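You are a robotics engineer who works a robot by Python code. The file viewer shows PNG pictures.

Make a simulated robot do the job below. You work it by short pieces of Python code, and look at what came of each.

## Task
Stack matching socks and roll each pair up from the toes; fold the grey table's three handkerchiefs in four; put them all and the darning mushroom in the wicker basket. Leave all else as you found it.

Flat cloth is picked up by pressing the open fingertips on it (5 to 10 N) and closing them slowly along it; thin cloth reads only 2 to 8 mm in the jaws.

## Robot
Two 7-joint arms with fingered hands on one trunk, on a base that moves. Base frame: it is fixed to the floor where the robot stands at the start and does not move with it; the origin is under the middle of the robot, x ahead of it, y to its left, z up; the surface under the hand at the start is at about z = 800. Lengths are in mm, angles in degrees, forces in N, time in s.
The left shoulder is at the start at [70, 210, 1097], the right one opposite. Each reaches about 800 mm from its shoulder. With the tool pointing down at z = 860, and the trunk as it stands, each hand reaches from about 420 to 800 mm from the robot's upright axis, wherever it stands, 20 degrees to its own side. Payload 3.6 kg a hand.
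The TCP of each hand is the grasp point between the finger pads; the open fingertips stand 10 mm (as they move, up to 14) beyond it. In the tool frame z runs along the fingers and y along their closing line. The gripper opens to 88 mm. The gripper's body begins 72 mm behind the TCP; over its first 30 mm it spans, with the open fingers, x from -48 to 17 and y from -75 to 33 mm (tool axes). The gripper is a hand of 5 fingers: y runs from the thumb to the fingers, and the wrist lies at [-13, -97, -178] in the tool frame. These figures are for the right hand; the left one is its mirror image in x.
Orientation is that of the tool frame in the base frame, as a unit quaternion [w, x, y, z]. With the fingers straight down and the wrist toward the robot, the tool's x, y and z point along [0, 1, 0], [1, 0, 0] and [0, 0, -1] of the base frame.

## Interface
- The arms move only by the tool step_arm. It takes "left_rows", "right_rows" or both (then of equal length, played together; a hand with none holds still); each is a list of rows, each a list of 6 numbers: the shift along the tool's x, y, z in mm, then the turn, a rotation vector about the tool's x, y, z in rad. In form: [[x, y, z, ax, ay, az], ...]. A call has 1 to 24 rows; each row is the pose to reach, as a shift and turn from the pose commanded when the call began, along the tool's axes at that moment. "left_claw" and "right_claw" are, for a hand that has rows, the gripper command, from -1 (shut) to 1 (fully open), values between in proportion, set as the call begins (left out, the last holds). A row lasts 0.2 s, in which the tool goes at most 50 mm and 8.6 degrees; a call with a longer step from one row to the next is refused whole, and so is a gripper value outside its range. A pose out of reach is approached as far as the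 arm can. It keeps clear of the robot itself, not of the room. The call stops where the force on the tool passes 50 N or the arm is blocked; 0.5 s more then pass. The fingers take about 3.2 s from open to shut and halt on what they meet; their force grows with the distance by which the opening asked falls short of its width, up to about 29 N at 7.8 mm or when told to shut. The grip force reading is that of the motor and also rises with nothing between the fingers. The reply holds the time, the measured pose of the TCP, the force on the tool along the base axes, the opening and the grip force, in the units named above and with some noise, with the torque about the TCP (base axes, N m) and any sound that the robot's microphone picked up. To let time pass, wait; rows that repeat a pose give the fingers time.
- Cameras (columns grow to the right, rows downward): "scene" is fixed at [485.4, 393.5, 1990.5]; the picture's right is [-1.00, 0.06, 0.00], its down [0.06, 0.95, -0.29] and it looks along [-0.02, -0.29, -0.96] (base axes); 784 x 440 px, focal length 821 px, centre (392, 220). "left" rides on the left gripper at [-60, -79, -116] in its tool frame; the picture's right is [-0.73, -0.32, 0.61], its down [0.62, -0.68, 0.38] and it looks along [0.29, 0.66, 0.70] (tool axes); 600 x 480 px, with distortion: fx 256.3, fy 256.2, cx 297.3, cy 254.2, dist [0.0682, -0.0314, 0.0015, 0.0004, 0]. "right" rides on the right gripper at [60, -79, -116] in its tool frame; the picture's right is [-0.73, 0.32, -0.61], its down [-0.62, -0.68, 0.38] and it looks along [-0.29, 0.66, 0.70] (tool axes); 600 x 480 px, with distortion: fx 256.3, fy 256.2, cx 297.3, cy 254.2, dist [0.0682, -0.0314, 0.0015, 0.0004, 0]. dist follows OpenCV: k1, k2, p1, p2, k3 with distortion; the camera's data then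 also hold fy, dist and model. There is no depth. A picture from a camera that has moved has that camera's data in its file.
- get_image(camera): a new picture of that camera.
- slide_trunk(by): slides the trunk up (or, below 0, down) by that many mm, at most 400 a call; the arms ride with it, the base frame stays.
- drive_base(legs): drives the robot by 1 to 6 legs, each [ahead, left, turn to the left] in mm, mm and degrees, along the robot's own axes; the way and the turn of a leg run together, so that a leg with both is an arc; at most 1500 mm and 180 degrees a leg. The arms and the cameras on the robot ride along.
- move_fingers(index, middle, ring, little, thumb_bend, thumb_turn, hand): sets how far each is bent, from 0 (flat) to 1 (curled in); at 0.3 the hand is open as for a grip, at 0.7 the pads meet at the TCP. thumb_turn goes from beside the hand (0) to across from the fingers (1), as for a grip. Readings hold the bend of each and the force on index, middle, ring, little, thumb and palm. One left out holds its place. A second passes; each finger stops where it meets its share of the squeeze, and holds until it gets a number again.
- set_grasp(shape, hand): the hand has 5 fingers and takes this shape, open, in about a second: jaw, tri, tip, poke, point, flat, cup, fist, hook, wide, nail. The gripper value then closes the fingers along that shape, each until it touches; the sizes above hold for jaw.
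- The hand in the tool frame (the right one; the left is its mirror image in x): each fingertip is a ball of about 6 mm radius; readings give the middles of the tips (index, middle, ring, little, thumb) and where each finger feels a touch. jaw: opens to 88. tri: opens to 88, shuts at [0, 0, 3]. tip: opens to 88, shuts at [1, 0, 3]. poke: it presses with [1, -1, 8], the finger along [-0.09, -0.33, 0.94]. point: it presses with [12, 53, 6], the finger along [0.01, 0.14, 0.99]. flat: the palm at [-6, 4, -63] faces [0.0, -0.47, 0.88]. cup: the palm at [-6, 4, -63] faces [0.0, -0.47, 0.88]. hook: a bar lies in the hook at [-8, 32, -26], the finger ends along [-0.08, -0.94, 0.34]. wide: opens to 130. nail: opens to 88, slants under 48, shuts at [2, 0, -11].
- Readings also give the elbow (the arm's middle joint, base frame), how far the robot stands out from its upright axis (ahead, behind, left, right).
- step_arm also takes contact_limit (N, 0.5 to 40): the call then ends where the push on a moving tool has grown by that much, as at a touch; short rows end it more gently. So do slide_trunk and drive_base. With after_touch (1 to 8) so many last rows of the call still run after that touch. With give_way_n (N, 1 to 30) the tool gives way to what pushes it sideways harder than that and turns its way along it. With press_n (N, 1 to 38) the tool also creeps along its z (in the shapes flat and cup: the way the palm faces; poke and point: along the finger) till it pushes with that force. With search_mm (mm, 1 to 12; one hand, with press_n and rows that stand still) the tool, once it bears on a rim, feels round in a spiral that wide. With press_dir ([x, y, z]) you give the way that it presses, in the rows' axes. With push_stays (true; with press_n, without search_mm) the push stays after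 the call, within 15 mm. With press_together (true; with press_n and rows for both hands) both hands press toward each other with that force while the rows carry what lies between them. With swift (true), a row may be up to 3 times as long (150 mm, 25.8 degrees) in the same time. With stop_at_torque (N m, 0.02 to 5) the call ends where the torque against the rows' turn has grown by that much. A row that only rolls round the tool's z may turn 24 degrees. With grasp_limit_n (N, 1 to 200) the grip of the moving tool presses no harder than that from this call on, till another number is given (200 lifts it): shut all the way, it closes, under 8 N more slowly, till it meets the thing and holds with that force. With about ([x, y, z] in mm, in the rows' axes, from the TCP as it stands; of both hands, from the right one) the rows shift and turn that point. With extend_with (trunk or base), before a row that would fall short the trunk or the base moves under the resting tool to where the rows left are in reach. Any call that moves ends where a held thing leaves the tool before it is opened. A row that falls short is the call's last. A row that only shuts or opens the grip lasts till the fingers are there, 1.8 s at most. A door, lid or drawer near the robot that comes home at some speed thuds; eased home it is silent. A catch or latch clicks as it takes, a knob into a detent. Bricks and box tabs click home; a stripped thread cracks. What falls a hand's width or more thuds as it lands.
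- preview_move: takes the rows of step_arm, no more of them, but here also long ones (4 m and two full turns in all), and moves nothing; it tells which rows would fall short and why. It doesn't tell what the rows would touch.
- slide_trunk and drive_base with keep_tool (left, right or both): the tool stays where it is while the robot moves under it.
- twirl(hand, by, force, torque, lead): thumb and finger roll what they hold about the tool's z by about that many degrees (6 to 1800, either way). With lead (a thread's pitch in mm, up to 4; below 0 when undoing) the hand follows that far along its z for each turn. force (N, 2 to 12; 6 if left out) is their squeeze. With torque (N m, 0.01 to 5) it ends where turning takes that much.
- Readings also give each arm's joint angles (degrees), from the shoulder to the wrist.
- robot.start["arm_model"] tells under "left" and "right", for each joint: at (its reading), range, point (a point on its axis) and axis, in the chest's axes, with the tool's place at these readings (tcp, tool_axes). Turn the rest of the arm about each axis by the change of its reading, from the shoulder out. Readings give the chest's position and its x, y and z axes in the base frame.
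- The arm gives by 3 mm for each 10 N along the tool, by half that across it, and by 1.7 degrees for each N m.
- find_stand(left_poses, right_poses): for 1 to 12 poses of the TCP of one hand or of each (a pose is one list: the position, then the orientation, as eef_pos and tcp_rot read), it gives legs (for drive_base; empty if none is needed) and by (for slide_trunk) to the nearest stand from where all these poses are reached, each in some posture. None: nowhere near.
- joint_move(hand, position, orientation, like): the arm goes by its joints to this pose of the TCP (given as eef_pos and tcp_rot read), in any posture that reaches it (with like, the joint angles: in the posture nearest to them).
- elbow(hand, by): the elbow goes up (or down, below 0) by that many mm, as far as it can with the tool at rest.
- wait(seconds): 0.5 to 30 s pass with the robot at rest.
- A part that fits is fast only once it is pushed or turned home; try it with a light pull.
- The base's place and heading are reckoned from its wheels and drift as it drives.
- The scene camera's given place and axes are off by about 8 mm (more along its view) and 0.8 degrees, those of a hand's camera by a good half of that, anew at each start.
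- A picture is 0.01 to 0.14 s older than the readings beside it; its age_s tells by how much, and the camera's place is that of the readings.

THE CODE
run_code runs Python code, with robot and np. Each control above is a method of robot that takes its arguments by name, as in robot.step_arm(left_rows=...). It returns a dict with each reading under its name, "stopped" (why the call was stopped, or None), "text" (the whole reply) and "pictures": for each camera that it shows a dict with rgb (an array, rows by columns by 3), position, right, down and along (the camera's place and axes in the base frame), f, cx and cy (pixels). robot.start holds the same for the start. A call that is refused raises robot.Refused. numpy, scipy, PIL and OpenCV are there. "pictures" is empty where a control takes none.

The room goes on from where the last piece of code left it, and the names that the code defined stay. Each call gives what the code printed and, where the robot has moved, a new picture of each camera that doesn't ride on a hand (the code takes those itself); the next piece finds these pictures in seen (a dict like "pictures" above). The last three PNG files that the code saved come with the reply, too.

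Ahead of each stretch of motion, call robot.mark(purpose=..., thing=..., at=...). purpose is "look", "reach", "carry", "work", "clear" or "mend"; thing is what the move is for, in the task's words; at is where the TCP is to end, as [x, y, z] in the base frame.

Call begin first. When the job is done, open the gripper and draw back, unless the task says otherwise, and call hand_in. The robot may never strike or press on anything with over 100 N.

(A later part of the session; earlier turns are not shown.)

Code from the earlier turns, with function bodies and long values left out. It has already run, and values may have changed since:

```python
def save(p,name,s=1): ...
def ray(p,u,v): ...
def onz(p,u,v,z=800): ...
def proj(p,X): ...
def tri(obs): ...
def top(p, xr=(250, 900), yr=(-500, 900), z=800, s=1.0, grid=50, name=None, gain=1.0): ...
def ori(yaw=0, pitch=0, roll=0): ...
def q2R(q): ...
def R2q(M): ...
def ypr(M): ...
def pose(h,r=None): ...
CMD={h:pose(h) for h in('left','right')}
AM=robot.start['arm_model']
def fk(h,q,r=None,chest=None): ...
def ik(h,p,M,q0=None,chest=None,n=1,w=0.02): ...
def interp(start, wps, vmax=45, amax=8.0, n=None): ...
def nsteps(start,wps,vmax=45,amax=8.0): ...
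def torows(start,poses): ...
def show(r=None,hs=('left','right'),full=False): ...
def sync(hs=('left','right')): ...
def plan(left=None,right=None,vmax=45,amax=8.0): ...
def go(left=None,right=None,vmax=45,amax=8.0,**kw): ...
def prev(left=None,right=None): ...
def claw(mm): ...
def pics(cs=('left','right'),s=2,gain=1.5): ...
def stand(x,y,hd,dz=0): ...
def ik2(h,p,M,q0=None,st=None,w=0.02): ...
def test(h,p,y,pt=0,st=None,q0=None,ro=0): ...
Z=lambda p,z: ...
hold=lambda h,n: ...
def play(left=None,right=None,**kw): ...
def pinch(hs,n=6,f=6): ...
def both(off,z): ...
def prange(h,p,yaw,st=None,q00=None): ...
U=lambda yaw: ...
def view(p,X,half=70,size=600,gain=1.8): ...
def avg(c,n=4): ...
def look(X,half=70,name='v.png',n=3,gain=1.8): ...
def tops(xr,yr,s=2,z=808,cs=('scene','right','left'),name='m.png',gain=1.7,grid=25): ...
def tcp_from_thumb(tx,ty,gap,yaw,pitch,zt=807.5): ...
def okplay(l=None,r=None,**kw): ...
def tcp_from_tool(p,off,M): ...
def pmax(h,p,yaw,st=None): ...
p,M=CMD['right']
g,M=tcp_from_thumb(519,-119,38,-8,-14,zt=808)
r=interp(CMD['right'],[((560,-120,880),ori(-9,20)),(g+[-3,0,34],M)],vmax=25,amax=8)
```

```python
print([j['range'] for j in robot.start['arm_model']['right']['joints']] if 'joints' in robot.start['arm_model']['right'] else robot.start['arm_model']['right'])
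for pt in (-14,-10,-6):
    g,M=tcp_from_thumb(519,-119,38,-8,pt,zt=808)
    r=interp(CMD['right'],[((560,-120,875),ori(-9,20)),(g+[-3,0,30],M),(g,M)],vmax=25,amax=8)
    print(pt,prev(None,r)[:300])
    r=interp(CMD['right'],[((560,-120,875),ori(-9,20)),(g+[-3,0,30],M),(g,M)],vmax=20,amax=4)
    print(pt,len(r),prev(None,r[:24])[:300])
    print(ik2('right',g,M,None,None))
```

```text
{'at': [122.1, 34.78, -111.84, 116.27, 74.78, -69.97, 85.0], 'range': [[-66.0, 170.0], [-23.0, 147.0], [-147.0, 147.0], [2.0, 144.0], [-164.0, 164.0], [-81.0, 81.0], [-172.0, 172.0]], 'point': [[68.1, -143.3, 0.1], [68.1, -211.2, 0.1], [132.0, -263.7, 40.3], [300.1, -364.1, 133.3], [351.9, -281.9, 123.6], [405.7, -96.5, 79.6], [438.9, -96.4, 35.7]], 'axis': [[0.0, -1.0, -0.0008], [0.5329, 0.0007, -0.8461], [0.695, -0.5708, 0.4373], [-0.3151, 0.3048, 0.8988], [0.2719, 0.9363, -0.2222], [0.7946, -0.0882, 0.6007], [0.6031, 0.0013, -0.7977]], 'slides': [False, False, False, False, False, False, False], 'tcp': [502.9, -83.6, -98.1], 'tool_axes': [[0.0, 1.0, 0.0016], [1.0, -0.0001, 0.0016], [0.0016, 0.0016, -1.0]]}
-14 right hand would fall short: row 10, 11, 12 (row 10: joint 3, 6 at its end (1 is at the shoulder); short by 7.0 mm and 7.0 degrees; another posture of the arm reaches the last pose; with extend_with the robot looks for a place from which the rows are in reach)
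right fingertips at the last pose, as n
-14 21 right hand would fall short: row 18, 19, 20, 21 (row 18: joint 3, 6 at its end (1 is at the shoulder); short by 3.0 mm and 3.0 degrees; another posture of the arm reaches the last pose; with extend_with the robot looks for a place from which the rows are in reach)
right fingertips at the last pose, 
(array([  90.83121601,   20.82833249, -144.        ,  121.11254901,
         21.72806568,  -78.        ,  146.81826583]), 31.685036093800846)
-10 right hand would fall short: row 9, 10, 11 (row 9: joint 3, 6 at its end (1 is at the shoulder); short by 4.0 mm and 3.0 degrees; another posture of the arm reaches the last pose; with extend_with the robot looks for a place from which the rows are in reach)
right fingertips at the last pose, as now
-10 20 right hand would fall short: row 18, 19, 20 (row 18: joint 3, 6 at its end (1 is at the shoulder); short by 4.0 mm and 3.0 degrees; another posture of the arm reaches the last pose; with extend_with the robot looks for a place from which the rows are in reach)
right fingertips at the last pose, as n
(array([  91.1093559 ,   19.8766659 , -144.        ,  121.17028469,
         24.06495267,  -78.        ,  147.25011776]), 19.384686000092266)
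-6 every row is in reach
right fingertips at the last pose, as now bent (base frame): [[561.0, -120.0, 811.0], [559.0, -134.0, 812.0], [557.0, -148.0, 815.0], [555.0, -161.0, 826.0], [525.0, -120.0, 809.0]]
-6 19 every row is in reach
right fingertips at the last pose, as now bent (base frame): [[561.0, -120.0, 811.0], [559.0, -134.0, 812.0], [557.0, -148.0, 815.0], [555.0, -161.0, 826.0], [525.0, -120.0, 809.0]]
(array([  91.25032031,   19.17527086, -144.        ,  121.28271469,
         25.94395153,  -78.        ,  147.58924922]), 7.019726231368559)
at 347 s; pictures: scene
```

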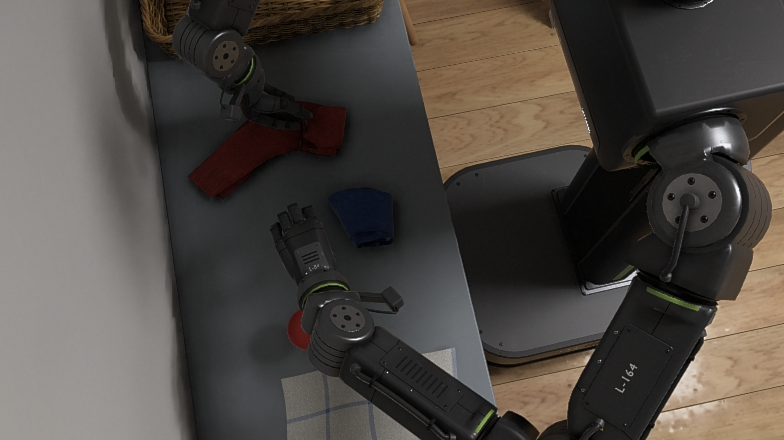

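```python
def sols(h,p,M,n=40,st=None,seed=0):
    rg=np.array(AM[h]['range']); rs=np.random.RandomState(seed); out=[]
    for i in range(n):
        q0=rg[:,0]+rs.rand(7)*(rg[:,1]-rg[:,0])
        q,e=ik2(h,np.array(p,float),M,q0,st,w=0.003)
        if e<1: out.append(q)
    out.sort(key=lambda q:q[0]); return out
g,M=tcp_from_thumb(519,-119,38,-8,-14,zt=808)
for q in sols('right',g,M): print(np.round(q), np.round(fk('right',q)[2]) if True else '')
print()
for q in sols('right',(560,-120,875),ori(-9,20)): print(np.round(q))
```

```text
[-24. -20. -11. 122. -39. -51.  20.] [[ 212. -193. 1216.]
 [ 223. -260. 1216.]
 [ 184. -235. 1137.]
 [ 117. -165.  942.]
 [ 211. -141.  932.]
 [ 405. -116.  966.]
 [ 447. -122.  931.]]
[-24. -20. -11. 122. -39. -51.  20.] [[ 212. -193. 1216.]
 [ 223. -260. 1216.]
 [ 184. -235. 1137.]
 [ 117. -165.  942.]
 [ 211. -141.  932.]
 [ 405. -116.  966.]
 [ 447. -122.  931.]]
[-24. -20. -11. 122. -39. -51.  20.] [[ 212. -193. 1216.]
 [ 223. -260. 1216.]
 [ 184. -235. 1137.]
 [ 117. -165.  942.]
 [ 211. -141.  932.]
 [ 405. -116.  966.]
 [ 447. -122.  931.]]
[ -22.  -13.  -15.  122.  141.   56. -153.] [[ 212. -193. 1216.]
 [ 223. -260. 1216.]
 [ 187. -245. 1133.]
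 [ 126. -198.  930.]
 [ 218. -164.  923.]
 [ 405. -116.  966.]
 [ 447. -122.  931.]]
[-21. -10. -17. 122. -39. -58.  30.] [[ 212. -193. 1216.]
 [ 223. -260. 1216.]
 [ 188. -249. 1131.]
 [ 131. -211.  926.]
 [ 221. -174.  920.]
 [ 405. -116.  966.]
 [ 447. -122.  931.]]
[ -21.  -10.  -17.  122.  141.   58. -150.] [[ 212. -193. 1216.]
 [ 223. -260. 1216.]
 [ 188. -249. 1131.]
 [ 131. -211.  926.]
 [ 221. -174.  920.]
 [ 405. -116.  966.]
 [ 447. -122.  931.]]
[-18.  -1. -22. 122. -38. -64.  39.] [[ 212. -193. 1216.]
 [ 223. -260. 1216.]
 [ 195. -263. 1128.]
 [ 153. -255.  916.]
 [ 237. -206.  913.]
 [ 405. -116.  966.]
 [ 447. -122.  931.]]
[ -13.    8.  -29.  122.  143.   71. -132.] [[ 212. -193. 1216.]
 [ 223. -260. 1216.]
 [ 204. -277. 1127.]
 [ 182. -297.  913.]
 [ 258. -236.  911.]
 [ 405. -116.  966.]
 [ 447. -122.  931.]]
[-13.   9. -29. 122. -36. -71.  49.] [[ 212. -193. 1216.]
 [ 223. -260. 1216.]
 [ 205. -278. 1127.]
 [ 184. -301.  913.]
 [ 259. -238.  911.]
 [ 405. -116.  966.]
 [ 447. -122.  931.]]
[ -13.    9.  -29.  122.  144.   71. -131.] [[ 212. -193. 1216.]
 [ 223. -260. 1216.]
 [ 205. -278. 1127.]
 [ 184. -301.  913.]
 [ 259. -238.  911.]
 [ 405. -116.  966.]
 [ 447. -122.  931.]]
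[-11.  12. -32. 122. -36. -73.  52.] [[ 212. -193. 1216.]
 [ 223. -260. 1216.]
 [ 209. -282. 1128.]
 [ 195. -313.  914.]
 [ 267. -247.  911.]
 [ 405. -116.  966.]
 [ 447. -122.  931.]]
[  -7.   19.  -38.  122.  147.   78. -121.] [[ 212. -193. 1216.]
 [ 223. -260. 1216.]
 [ 218. -290. 1129.]
 [ 225. -341.  919.]
 [ 288. -267.  915.]
 [ 405. -116.  966.]
 [ 447. -122.  931.]]
[  -7.   19.  -38.  122.  147.   78. -121.] [[ 212. -193. 1216.]
 [ 223. -260. 1216.]
 [ 218. -290. 1129.]
 [ 225. -341.  919.]
 [ 288. -267.  915.]
 [ 405. -116.  966.]
 [ 447. -122.  931.]]
[ -7.  19. -38. 122. -33. -78.  59.] [[ 212. -193. 1216.]
 [ 223. -260. 1216.]
 [ 218. -291. 1129.]
 [ 225. -341.  919.]
 [ 288. -267.  915.]
 [ 405. -116.  966.]
 [ 447. -122.  931.]]
[ -7.  19. -38. 122. -33. -78.  59.] [[ 212. -193. 1216.]
 [ 223. -260. 1216.]
 [ 218. -291. 1129.]
 [ 225. -341.  919.]
 [ 288. -267.  915.]
 [ 405. -116.  966.]
 [ 447. -122.  931.]]
[ -7.  19. -38. 122. -33. -78.  59.] [[ 212. -193. 1216.]
 [ 223. -260. 1216.]
 [ 218. -291. 1129.]
 [ 225. -341.  919.]
 [ 288. -267.  915.]
 [ 405. -116.  966.]
 [ 447. -122.  931.]]
[ -7.  19. -38. 122. -33. -78.  59.] [[ 212. -193. 1216.]
 [ 223. -260. 1216.]
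 [ 218. -291. 1129.]
 [ 225. -341.  919.]
 [ 288. -267.  915.]
 [ 405. -116.  966.]
 [ 447. -122.  931.]]

[  78.   42. -103.  117.   54.  -78.  100.]
[  78.   42. -103.  117.   54.  -78.  100.]
[  78.   42. -103.  117.   54.  -78.  100.]
[  78.   42. -103.  117.   54.  -78.  100.]
[  78.   42. -103.  117.   54.  -78.  100.]
[  78.   42. -103.  117.   54.  -78.  100.]
[  78.   42. -103.  117. -126.   78.  -80.]
[  78.   42. -103.  117. -126.   78.  -80.]
[  78.   42. -103.  117. -126.   78.  -80.]
[  80.   42. -106.  117.   55.  -76.  102.]
[  82.   41. -109.  117. -124.   75.  -77.]
[  91.   39. -119.  117. -121.   69.  -73.]
[  96.   36. -125.  117. -120.   64.  -70.]
[ 101.   33. -131.  117.   62.  -60.  112.]
[ 101.   33. -131.  117.   62.  -60.  112.]
[ 104.   31. -135.  117.   63.  -56.  115.]
[ 107.   27. -140.  117. -116.   52.  -63.]
at 347 s; pictures: none, as the robot has not moved
```

```python
for yw in (-4,0,4,8):
  for pt in (-14,-11,-8):
    g,M=tcp_from_thumb(519,-121,38,yw,pt,zt=808)
    r=interp(CMD['right'],[((560,-120,875),ori(yw,20)),(g+[-3,0,30],M),(g,M)],vmax=25,amax=8)
    print(yw,pt,prev(None,r)[:130].split('\n')[0])
```

```text
-4 -14 right hand would fall short: row 10, 11, 12 (row 10: joint 3, 6 at its end (1 is at the shoulder); short by 6.0 mm and 6.0 degrees
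-4 -11 right hand would fall short: row 9, 10, 11 (row 9: joint 3, 6 at its end (1 is at the shoulder); short by 4.0 mm and 3.0 degrees; 
-4 -8 every row is in reach
0 -14 right hand would fall short: row 10, 11, 12 (row 10: joint 3, 6 at its end (1 is at the shoulder); short by 5.0 mm and 5.0 degrees
0 -11 right hand would fall short: row 9, 10 (row 9: joint 3, 6 at its end (1 is at the shoulder); short by 3.0 mm and 2.0 degrees; anot
0 -8 every row is in reach
4 -14 right hand would fall short: row 11, 12, 13 (row 11: joint 3, 6 at its end (1 is at the shoulder); short by 4.0 mm and 4.0 degrees
4 -11 every row is in reach
4 -8 every row is in reach
8 -14 right hand would fall short: row 12, 13 (row 12: joint 3, 6 at its end (1 is at the shoulder); short by 16.0 mm and 2.0 degrees; a
8 -11 every row is in reach
8 -8 every row is in reach
at 347 s; pictures: scene
```

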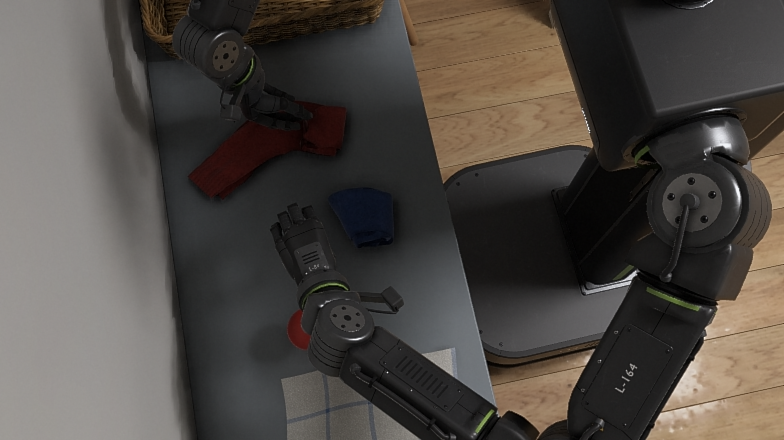

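```python
g,M=tcp_from_thumb(519,-120,38,-4,-8,zt=808)
print(g)
robot.mark(purpose="reach",thing="red socks",at=g.round().tolist())
r=interp(CMD['right'],[((560,-120,875),ori(-5,20)),(g+[-3,0,30],M)],vmax=25,amax=8)
okplay(None,r,rc=claw(38))
r=interp(CMD['right'],[(g,M)],vmax=10)
okplay(None,r,contact_limit=8); show(hs=('right',))
look((540,-115,820),70,'a.png')
```

```text
[ 543.27989339 -121.69781554  814.45013173]
t 351.1 stopped None
  right [ 543.5 -121.   814.4] ypr [-3.6 -8.1  0.1] F [0.2, -0.8, 1.3] gap 37.2 gf 0.0 ff [0.1, 0.0, 0.0, 0.1, 0.0, 0.0] q [91, 17, -147, 123, 21, -81, 150]
at 351 s; pictures: scene, a.png
```

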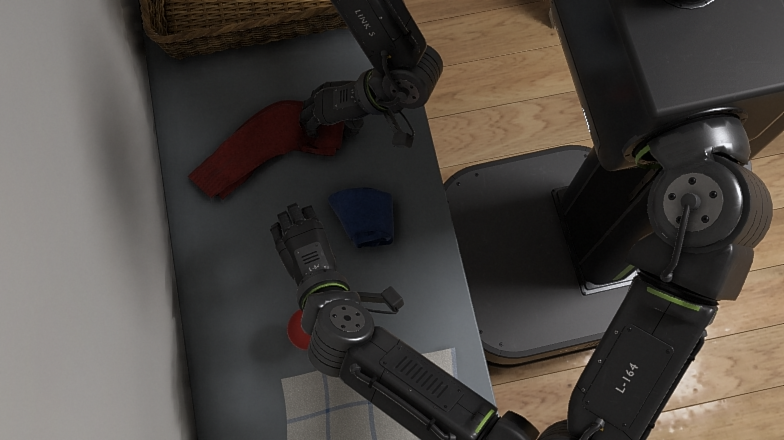

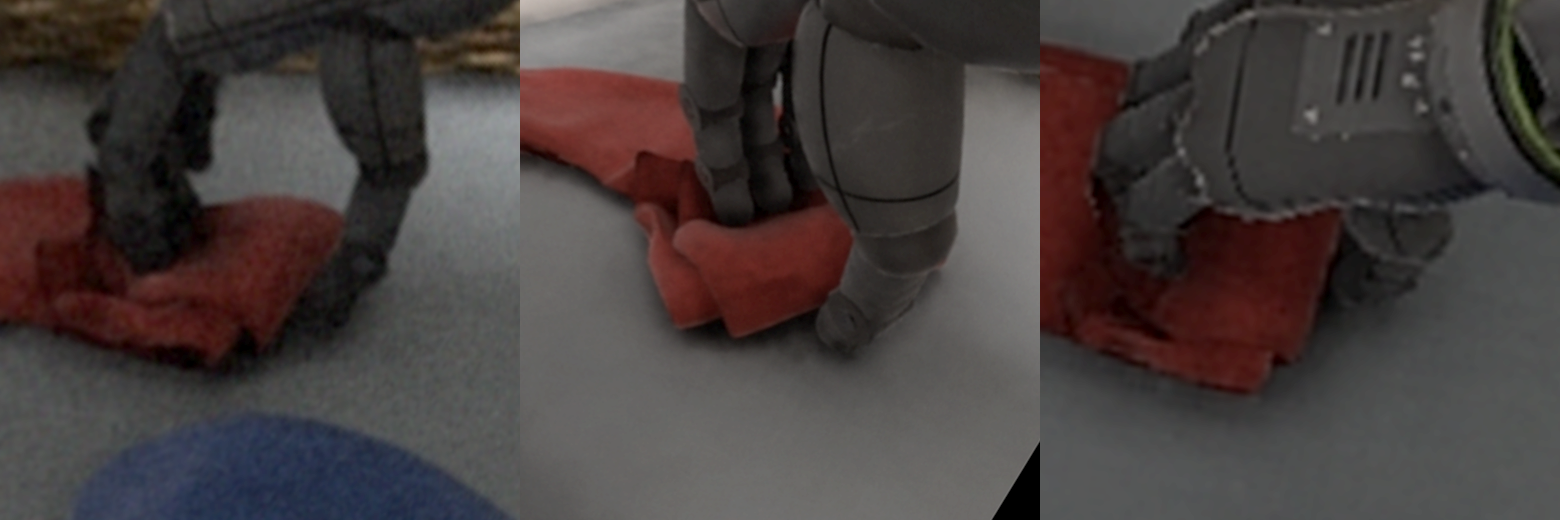

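```python
p,M=CMD['right']
robot.mark(purpose="work",thing="red socks",at=[535,-122,862])
r=interp(CMD['right'],[(p+[10,-0.7,0],M)],n=[6])+[(p+[10,-0.7,0],M)]*2
play(None,r,rc=-1,grasp_limit_n=10); show(hs=('right',),full=True)
r=interp(CMD['right'],[((545,-122,835),ori(-4,6)),((528,-124,860),ori(0,30))],vmax=12,amax=6)
okplay(None,r); show(hs=('right',))
look((545,-115,830),70,'a.png')
```

```text
t 353.3 stopped None
  right [ 552.6 -121.3  816.3] ypr [-4.2 -8.7  0.1] F [0.4, 0.4, 4.4] gap 0.0 gf 10.5 ff [0.0, 0.0, 0.0, 0.0, 0.0, 0.1] q [90, 20, -145, 122, 20, -82, 146]
    tips [[4.7, 4.2, 4.0], [-10.1, 5.2, 3.5], [-24.2, -0.9, 0.9], [-35.4, 0.1, -9.7], [-1.2, -11.6, 4.7]] bend [0.68, 0.7, 0.72, 0.72, 0.7, 1.0] elbow [526.0, -300.0, 1192.0]
t 355.4 stopped None
  right [ 527.4 -124.2  860.8] ypr [ 0.3 30.5 -0.1] F [0.5, -1.0, -1.0] gap 0.0 gf 10.0 ff [0.0, 0.0, 0.0, 0.0, 0.1, 0.0] q [93, 38, -124, 116, 69, -61, 93]
at 356 s; pictures: scene, a.png
```

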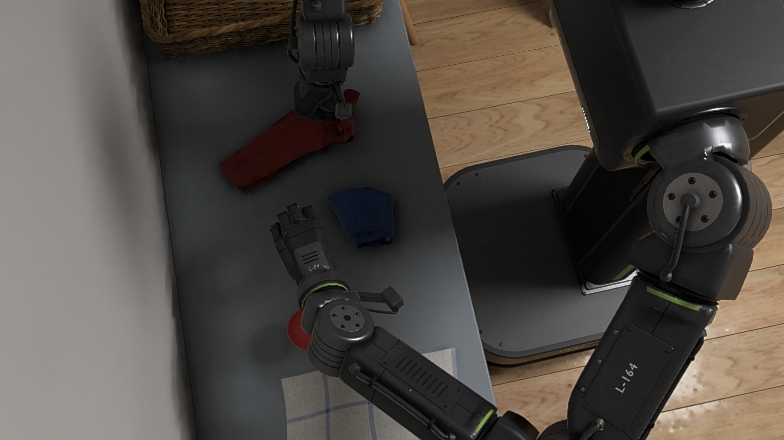

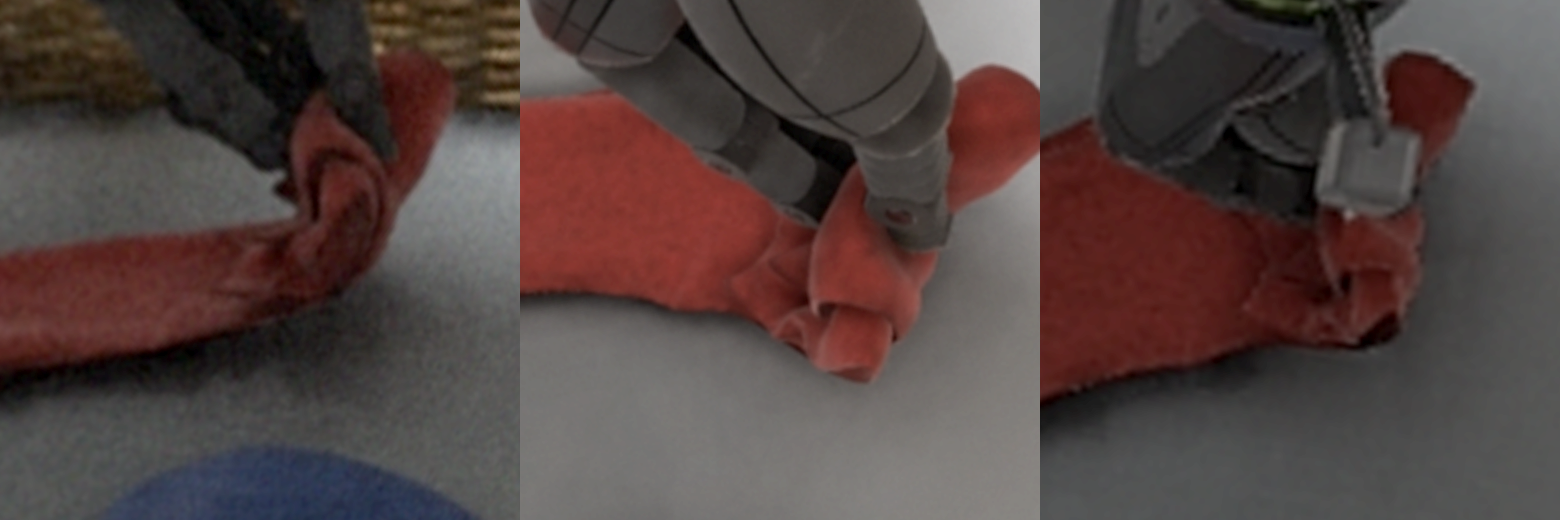

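```python
robot.mark(purpose="work",thing="red socks",at=[568,-114,842])
r=interp(CMD['right'],[((536,-122,864),ori(6,50)),((555,-118,856),ori(11,62)),((568,-114,843),ori(14,67))],vmax=11,amax=6)
okplay(None,r); show(hs=('right',))
look((560,-110,830),70,'a.png')
```

```text
t 357.8 stopped None
  right [ 569.2 -113.9  843.1] ypr [13.5 67.  -0.3] F [-1.3, -2.0, -1.1] gap 0.0 gf 10.2 ff [0.1, 0.1, 0.0, 0.0, 0.0, 0.1] q [83, 16, -124, 63, 121, -79, 32]
at 358 s; pictures: scene, a.png
```

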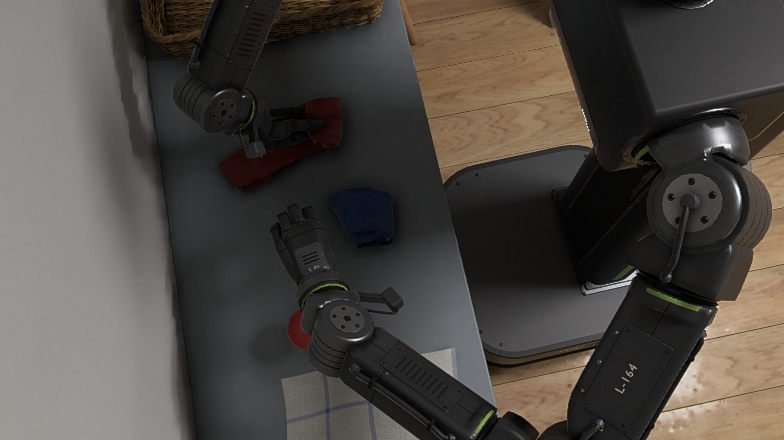

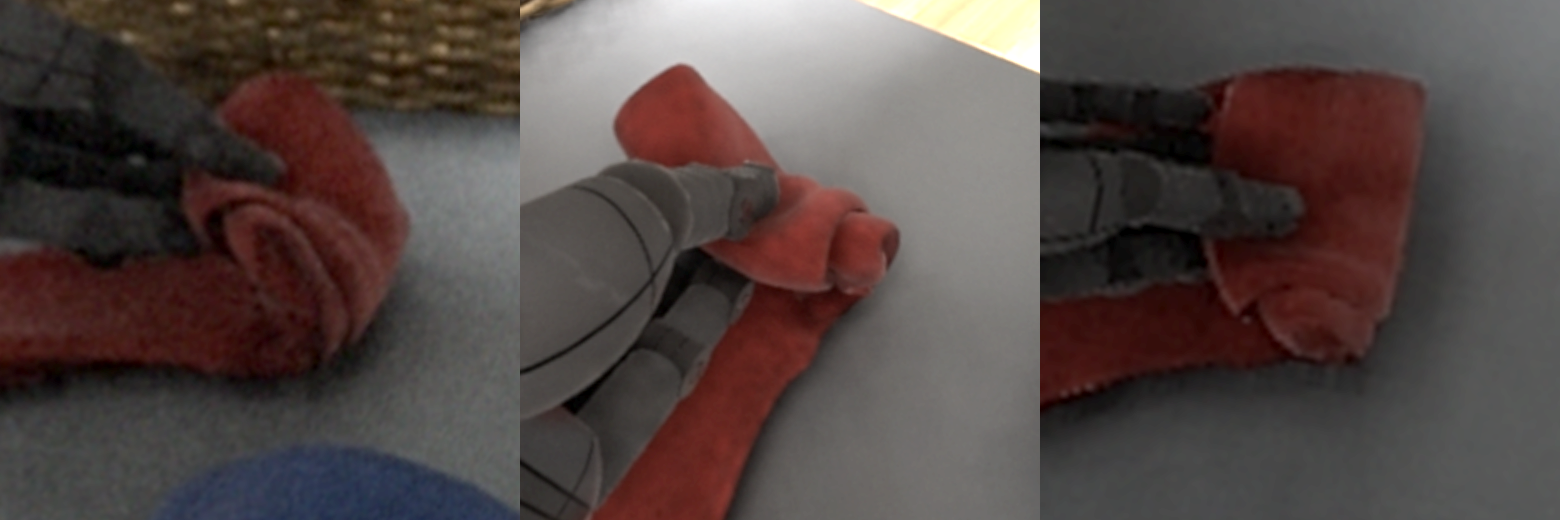

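```python
show(hs=('right',))
robot.mark(purpose="work",thing="red socks",at=[579,-111,835])
M=ori(16,68)
r=interp(CMD['right'],[((579,-111,835),M)],vmax=7,amax=6)
okplay(None,r)
robot.mark(purpose="clear",thing="red socks",at=[602,-104,882])
p,M=CMD['right']
r=interp(CMD['right'],[(p+[1,0,2],M),(p+[3,0,5],M),(p-M[:,2]*18+[0,0,8],M),(p-M[:,2]*26+[0,0,38],ori(16,56))],n=[2,2,3,3])
okplay(None,r,rc=claw(22)); show(hs=('right',))
look((560,-110,825),75,'a.png')
tops((460,800),(-220,40),s=2,z=820,name='m.png')
```

```text
t 357.8 stopped None
  right [ 569.2 -113.9  843.1] ypr [13.5 67.  -0.3] F [-1.3, -2.0, -1.1] gap 0.0 gf 10.2 ff [0.1, 0.1, 0.0, 0.0, 0.0, 0.1] q [83, 16, -124, 63, 121, -79, 32]
t 361.3 stopped None
  right [ 601.8 -104.5  882.3] ypr [15.5 56.4 -0.6] F [-0.5, -1.6, -0.9] gap 24.3 gf 0.1 ff [0.0, 0.1, 0.0, 0.0, 0.0, 0.1] q [96, 15, -134, 70, 126, -69, 32]
at 361 s; pictures: scene, a.png, m.png
```

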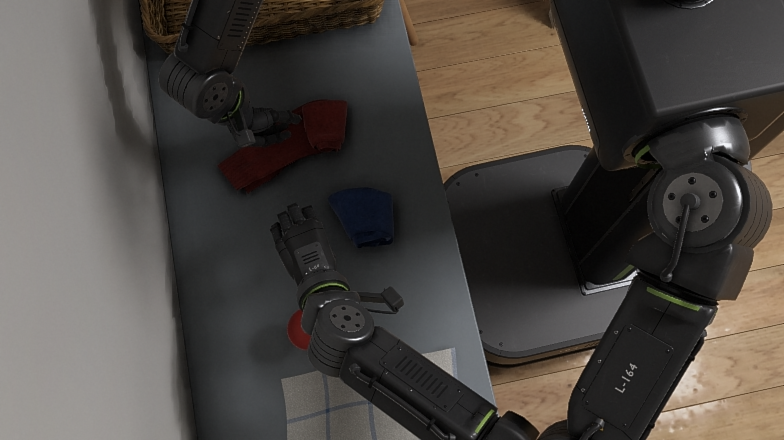

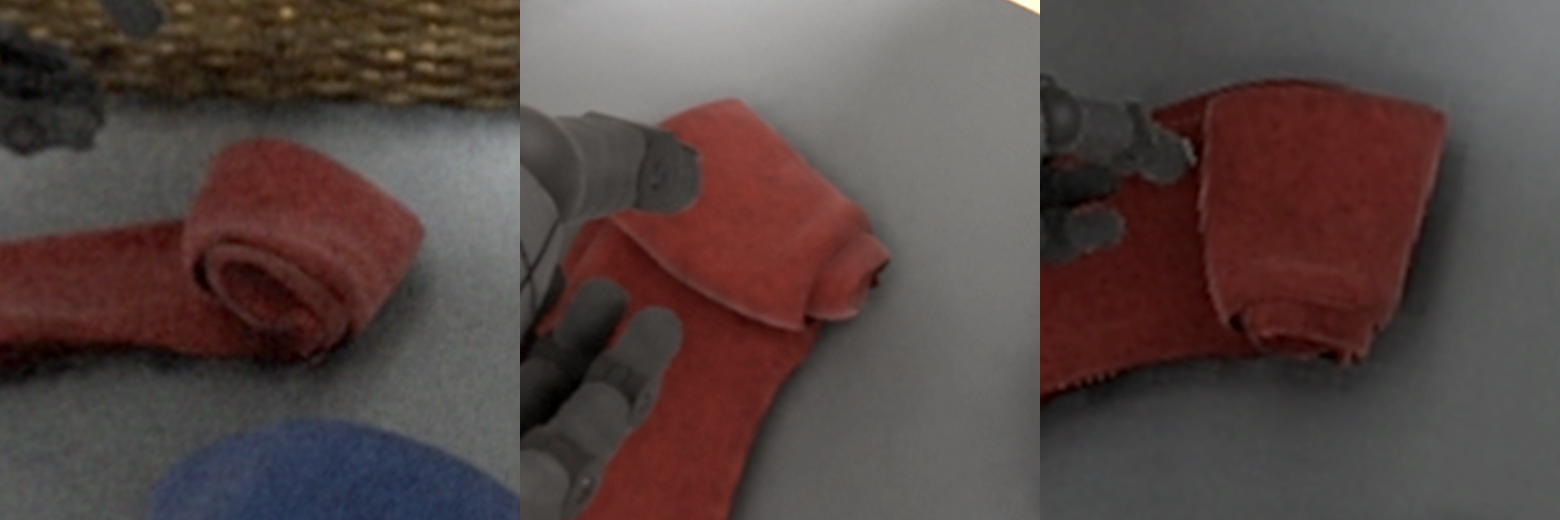

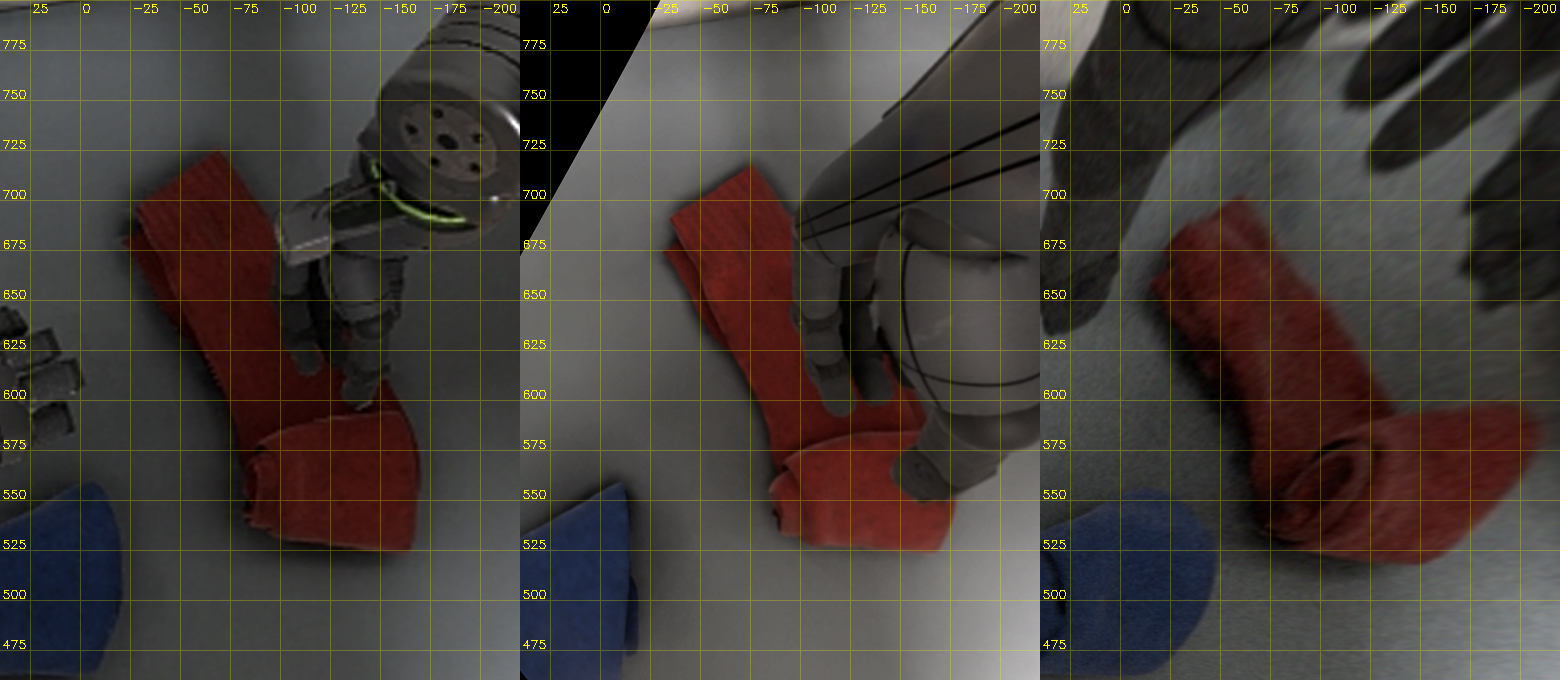

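```python
g,M=tcp_from_thumb(517,-127,40,2,-9,zt=808)
print(g)
robot.mark(purpose="reach",thing="red socks",at=g.round().tolist())
r=interp(CMD['right'],[((562,-120,882),ori(6,20)),(g+[-3,0,38],M)],vmax=25,amax=8)
okplay(None,r,rc=claw(40))
r=interp(CMD['right'],[(g,M)],vmax=10)
okplay(None,r,contact_limit=8); show(hs=('right',))
look((545,-120,822),70,'a.png')
```

```text
[ 542.19523585 -126.12016298  815.03036111]
t 365.7 stopped None
  right [ 542.6 -126.5  816.5] ypr [ 1.9 -9.7  0. ] F [-0.1, -1.5, 5.1] gap 40.3 gf 0.0 ff [0.1, 0.1, 0.0, 0.1, 0.0, 0.0] q [90, 22, -147, 124, 13, -81, 144]
at 366 s; pictures: scene, a.png
```

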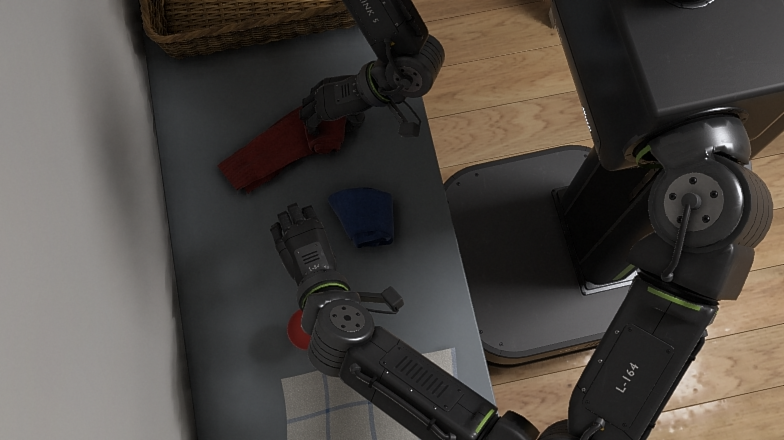

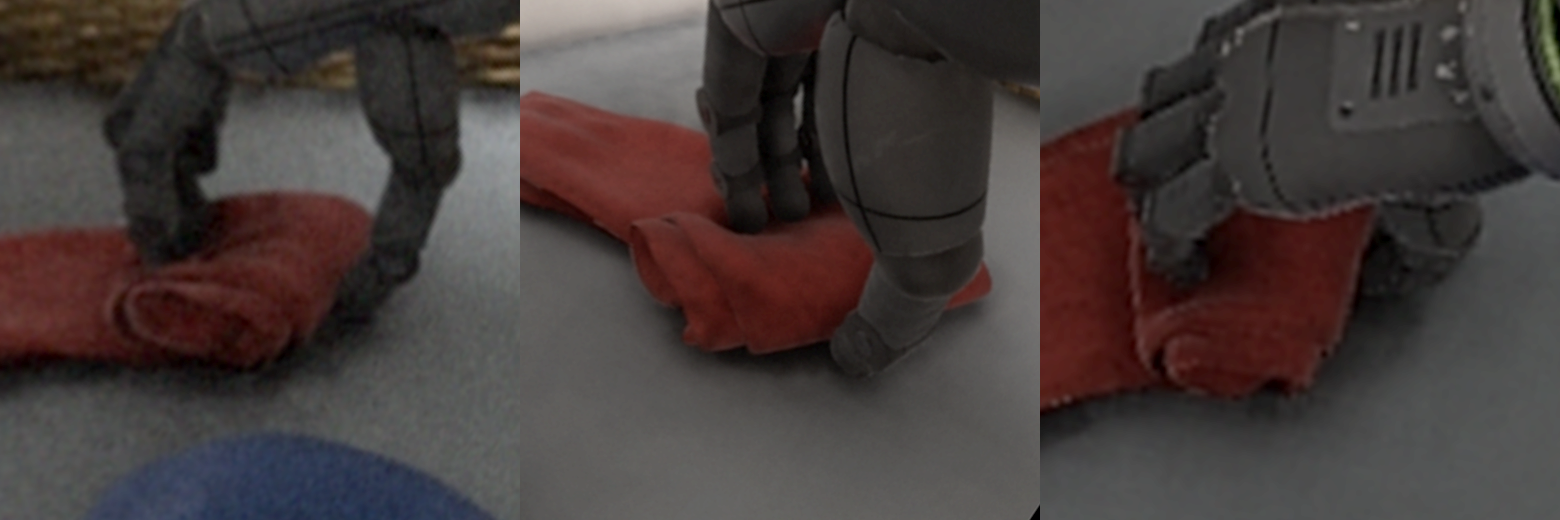

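```python
p,M=CMD['right']
robot.mark(purpose="work",thing="red socks",at=[524,-134,860])
p=np.array([542.4,-126.3,816.0])
r=interp(CMD['right'],[(p+[9,0.3,0],M)],n=[6])+[(p+[9,0.3,0],M)]*2
play(None,r,rc=-1,grasp_limit_n=10); show(hs=('right',),full=True)
r=interp(CMD['right'],[((543,-128,836),ori(4,6)),((524,-134,860),ori(12,32))],vmax=12,amax=6)
okplay(None,r); show(hs=('right',))
look((540,-120,830),70,'a.png')
r=interp(CMD['right'],[((530,-131,863),ori(20,50)),((548,-122,856),ori(26,62)),((560,-116,843),ori(28,66))],vmax=11,amax=6)
print(prev(None,r))
```

```text
t 368.2 stopped None
  right [ 551.8 -126.2  819.5] ypr [ 1.9 -9.7  0. ] F [1.5, -0.2, 7.4] gap 1.5 gf 10.2 ff [0.1, 0.0, 0.0, 0.1, 0.0, 0.2] q [86, 27, -141, 124, 11, -81, 137]
    tips [[6.2, 6.9, 5.3], [-10.6, 8.7, 2.7], [-23.8, 0.1, 0.0], [-36.8, 0.7, -10.0], [0.2, -14.1, 3.6]] bend [0.65, 0.67, 0.72, 0.72, 0.69, 1.0] elbow [517.0, -338.0, 1177.0]
t 370.6 stopped None
  right [ 524.3 -134.   860.7] ypr [12.3 32.2  0.2] F [0.0, -1.2, -1.0] gap 0.8 gf 9.8 ff [0.0, 0.1, 0.1, 0.0, 0.1, 0.0] q [94, 39, -125, 116, 72, -58, 79]
every row is in reach
right fingertips at the last pose, as now bent (base frame): [[557.0, -114.0, 836.0], [564.0, -124.0, 837.0], [569.0, -137.0, 843.0], [584.0, -143.0, 847.0], [552.0, -120.0, 853.0]]
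at 371 s; pictures: scene, a.png
```

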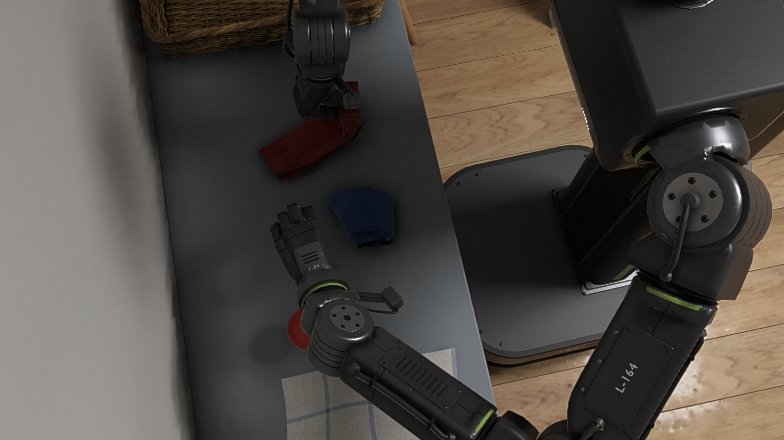

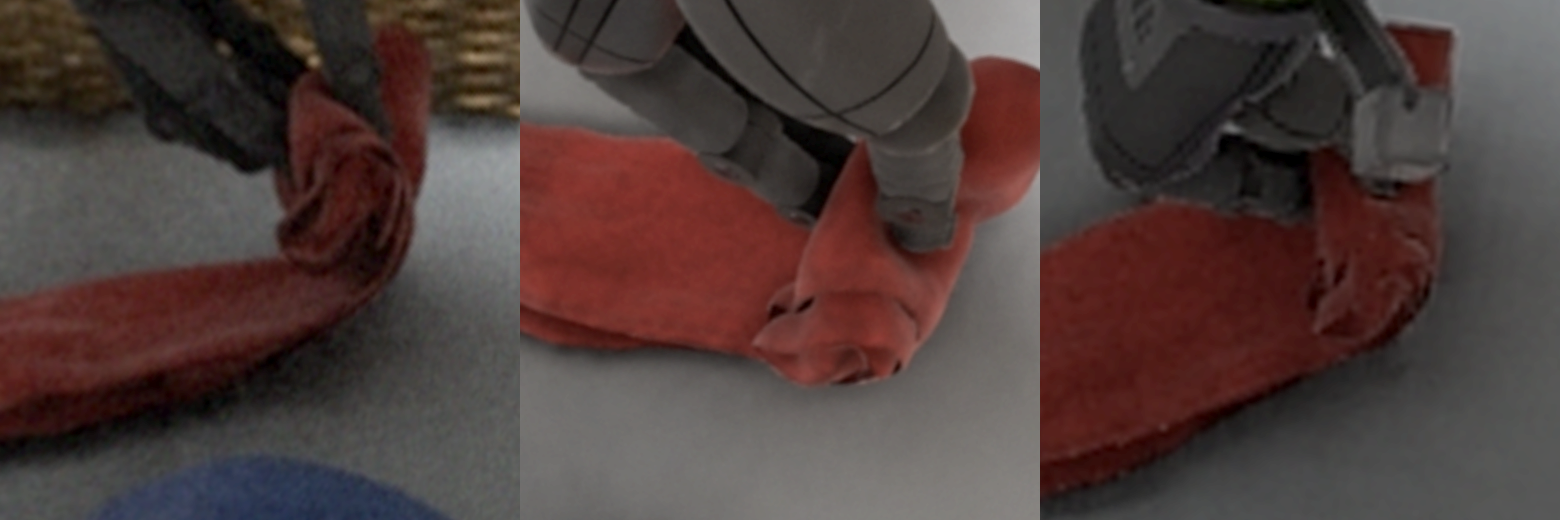

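```python
robot.mark(purpose="work",thing="red socks",at=[560,-116,843])
okplay(None,r); show(hs=('right',))
look((550,-115,830),70,'a.png')
```

```text
t 373.5 stopped None
  right [ 560.  -115.6  843.7] ypr [28.2 66.2  0.4] F [-1.0, -1.6, -0.2] gap 0.8 gf 9.9 ff [0.0, 0.1, 0.1, 0.1, 0.0, 0.1] q [85, 14, -126, 66, 117, -79, 26]
at 376 s; pictures: scene, a.png
```

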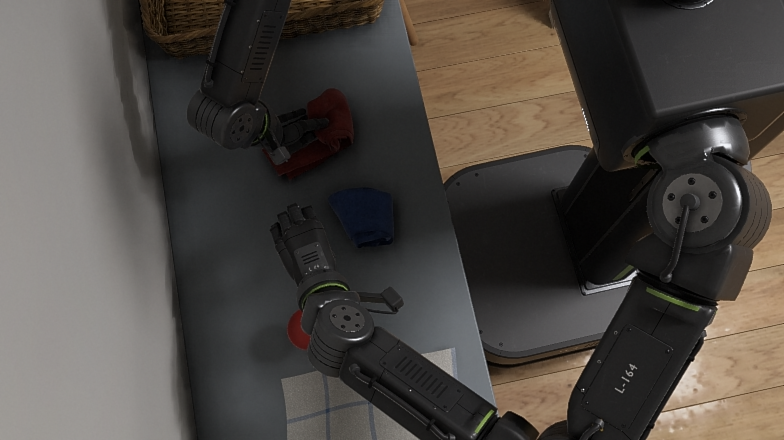

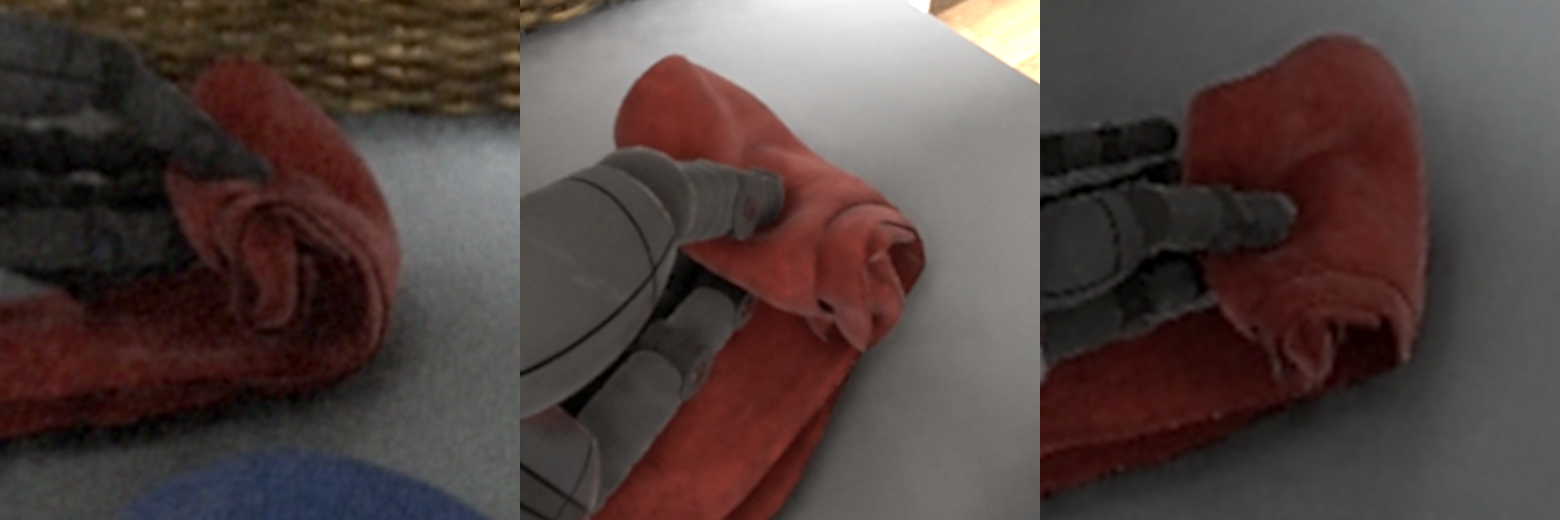

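```python
robot.mark(purpose="work",thing="red socks",at=[572,-109,834])
M=ori(29,67)
r=interp(CMD['right'],[((563,-114,838),M),((572,-109,834),M)],vmax=6,amax=6)
okplay(None,r)
look((550,-115,830),70,'b.png')
robot.mark(purpose="clear",thing="red socks",at=[593,-97,884])
p,M=CMD['right']
r=interp(CMD['right'],[(p+[1,0.5,2],M),(p+[3,1.5,5],M),(p-M[:,2]*18+[0,0,8],M),(p-M[:,2]*26+[0,0,40],ori(28,55))],n=[2,2,3,3])
okplay(None,r,rc=claw(24)); show(hs=('right',))
look((555,-115,825),75,'a.png')
tops((460,720),(-220,40),s=2,z=820,name='m.png')
```

```text
t 382.4 stopped None
  right [592.6 -97.8 883.9] ypr [28.1 54.7  0.1] F [-0.4, -0.9, -0.5] gap 25.5 gf 0.2 ff [0.0, 0.0, 0.0, 0.0, 0.1, 0.1] q [97, 14, -132, 74, 121, -69, 27]
at 382 s; pictures: scene, b.png, a.png, m.png
```

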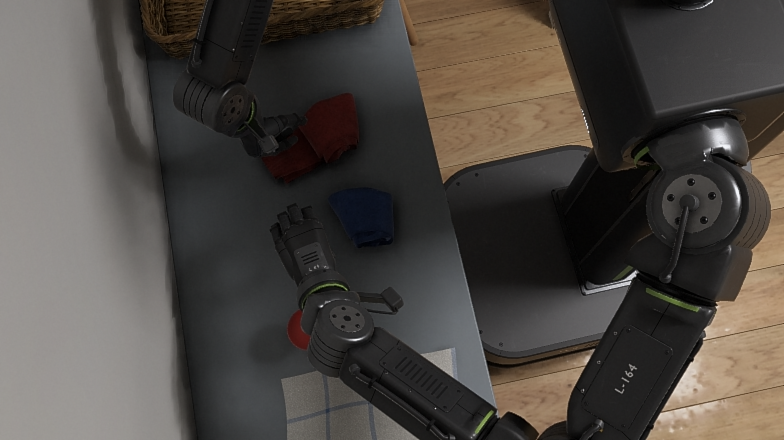

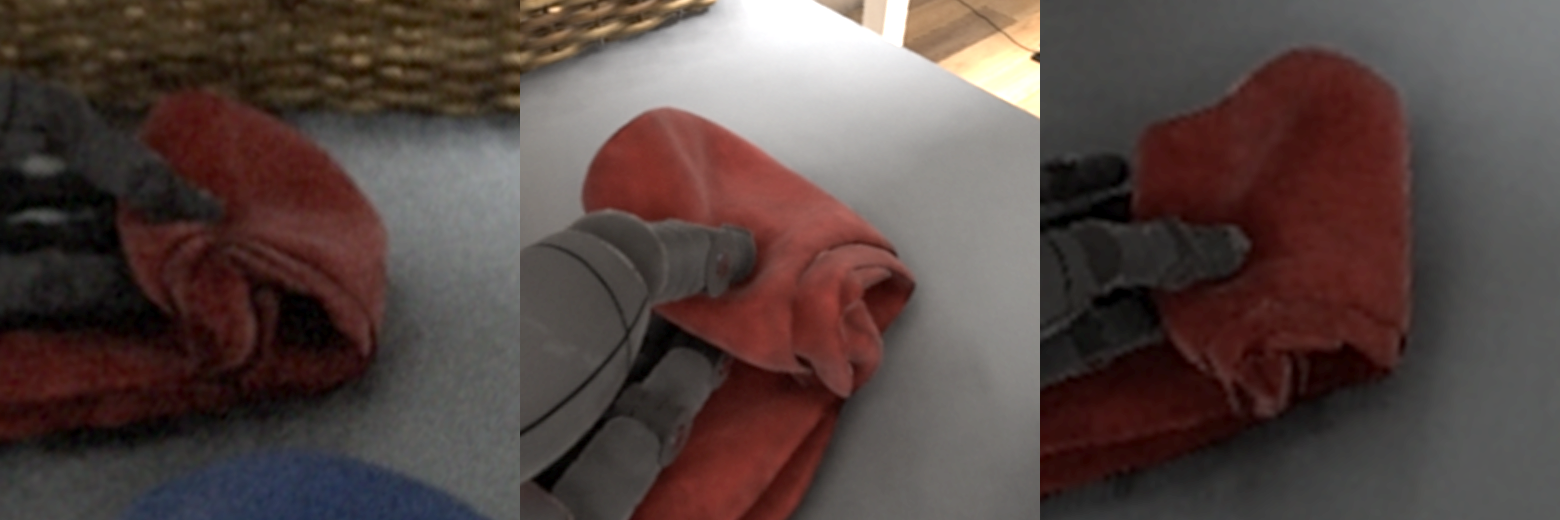

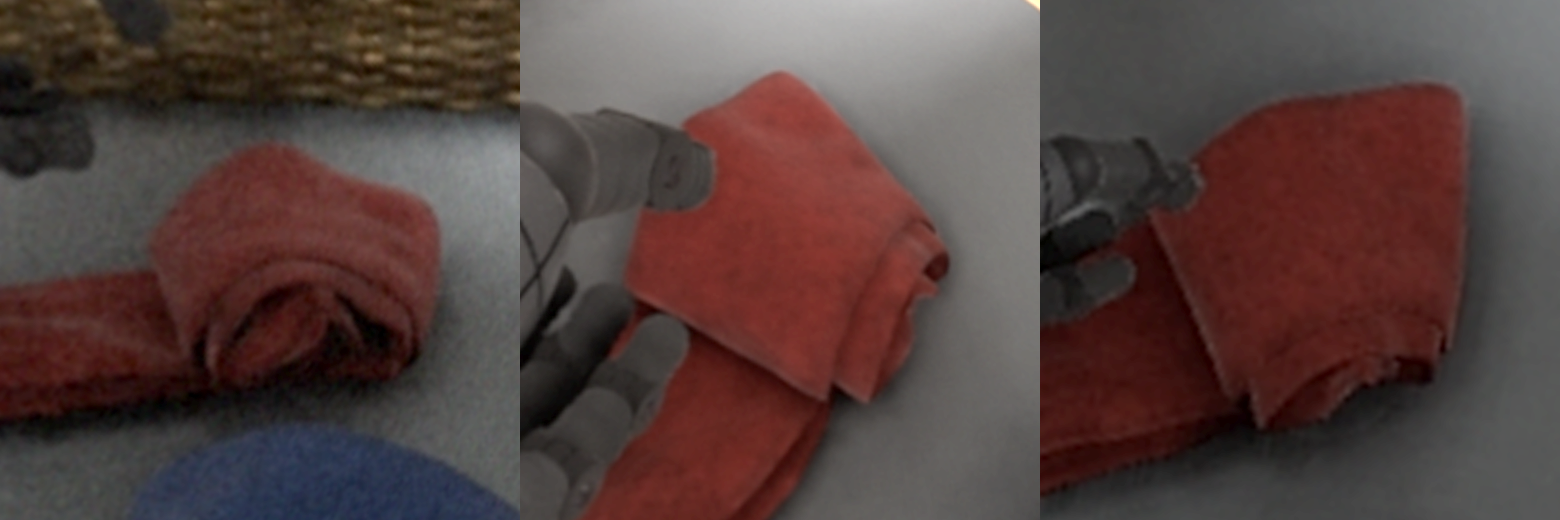

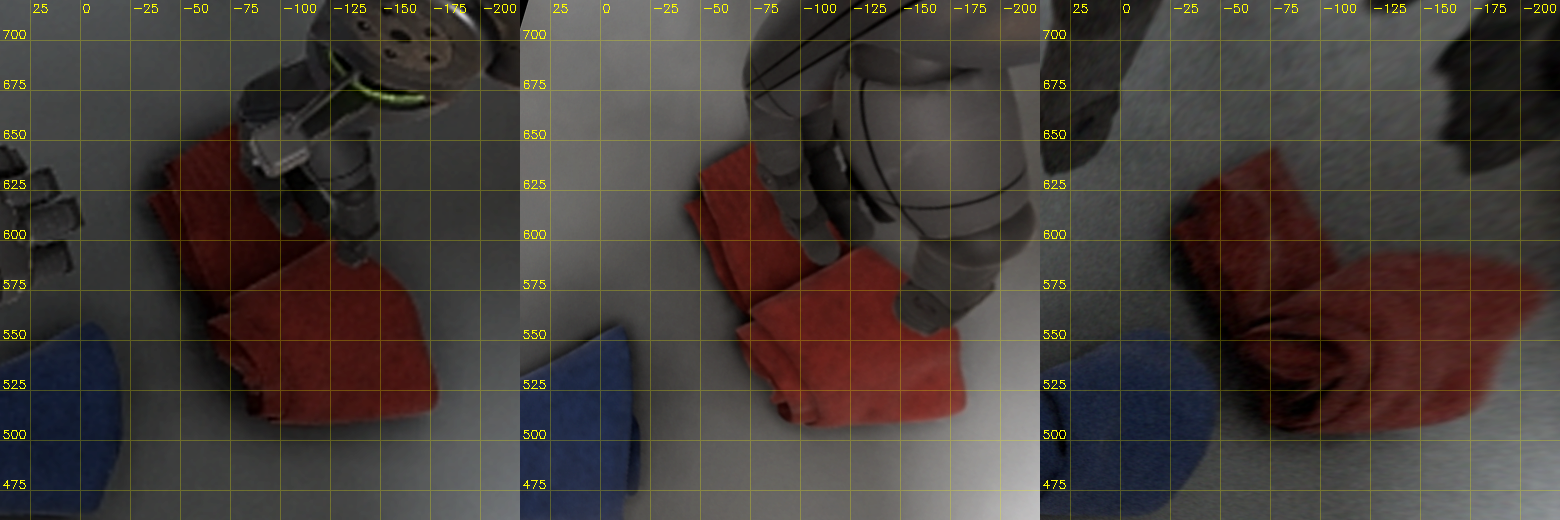

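```python
for pt in (-12,-10,-8):
    g,M=tcp_from_thumb(499,-136,46,14,pt,zt=808)
    r=interp(CMD['right'],[((550,-118,890),ori(20,22)),(g+[-3,0,42],M)],vmax=25,amax=8)
    t=prev(None,r+[(g,M)]); print(pt,g,t[:150])
    if 'every row' in t: break
robot.mark(purpose="reach",thing="red socks",at=g.round().tolist())
okplay(None,r,rc=claw(46))
r=interp(CMD['right'],[(g,M)],vmax=10)
okplay(None,r,contact_limit=8); show(hs=('right',))
look((535,-125,822),70,'a.png')
```

```text
-12 [ 525.91847319 -129.28847084  816.96388184] every row is in reach
right fingertips at the last pose, as now bent (base frame): [[542.0, -120.0, 818.0], [545.0, -134.0, 818.0], [548.0, -148.0, 82
t 387.1 stopped None
  right [ 525.4 -129.3  816.9] ypr [ 13.8 -12.    0.3] F [-0.3, -0.4, 1.5] gap 45.6 gf 0.1 ff [0.0, 0.0, 0.0, 0.0, 0.0, 0.0] q [64, 46, -120, 128, -9, -77, 109]
at 387 s; pictures: scene, a.png
```

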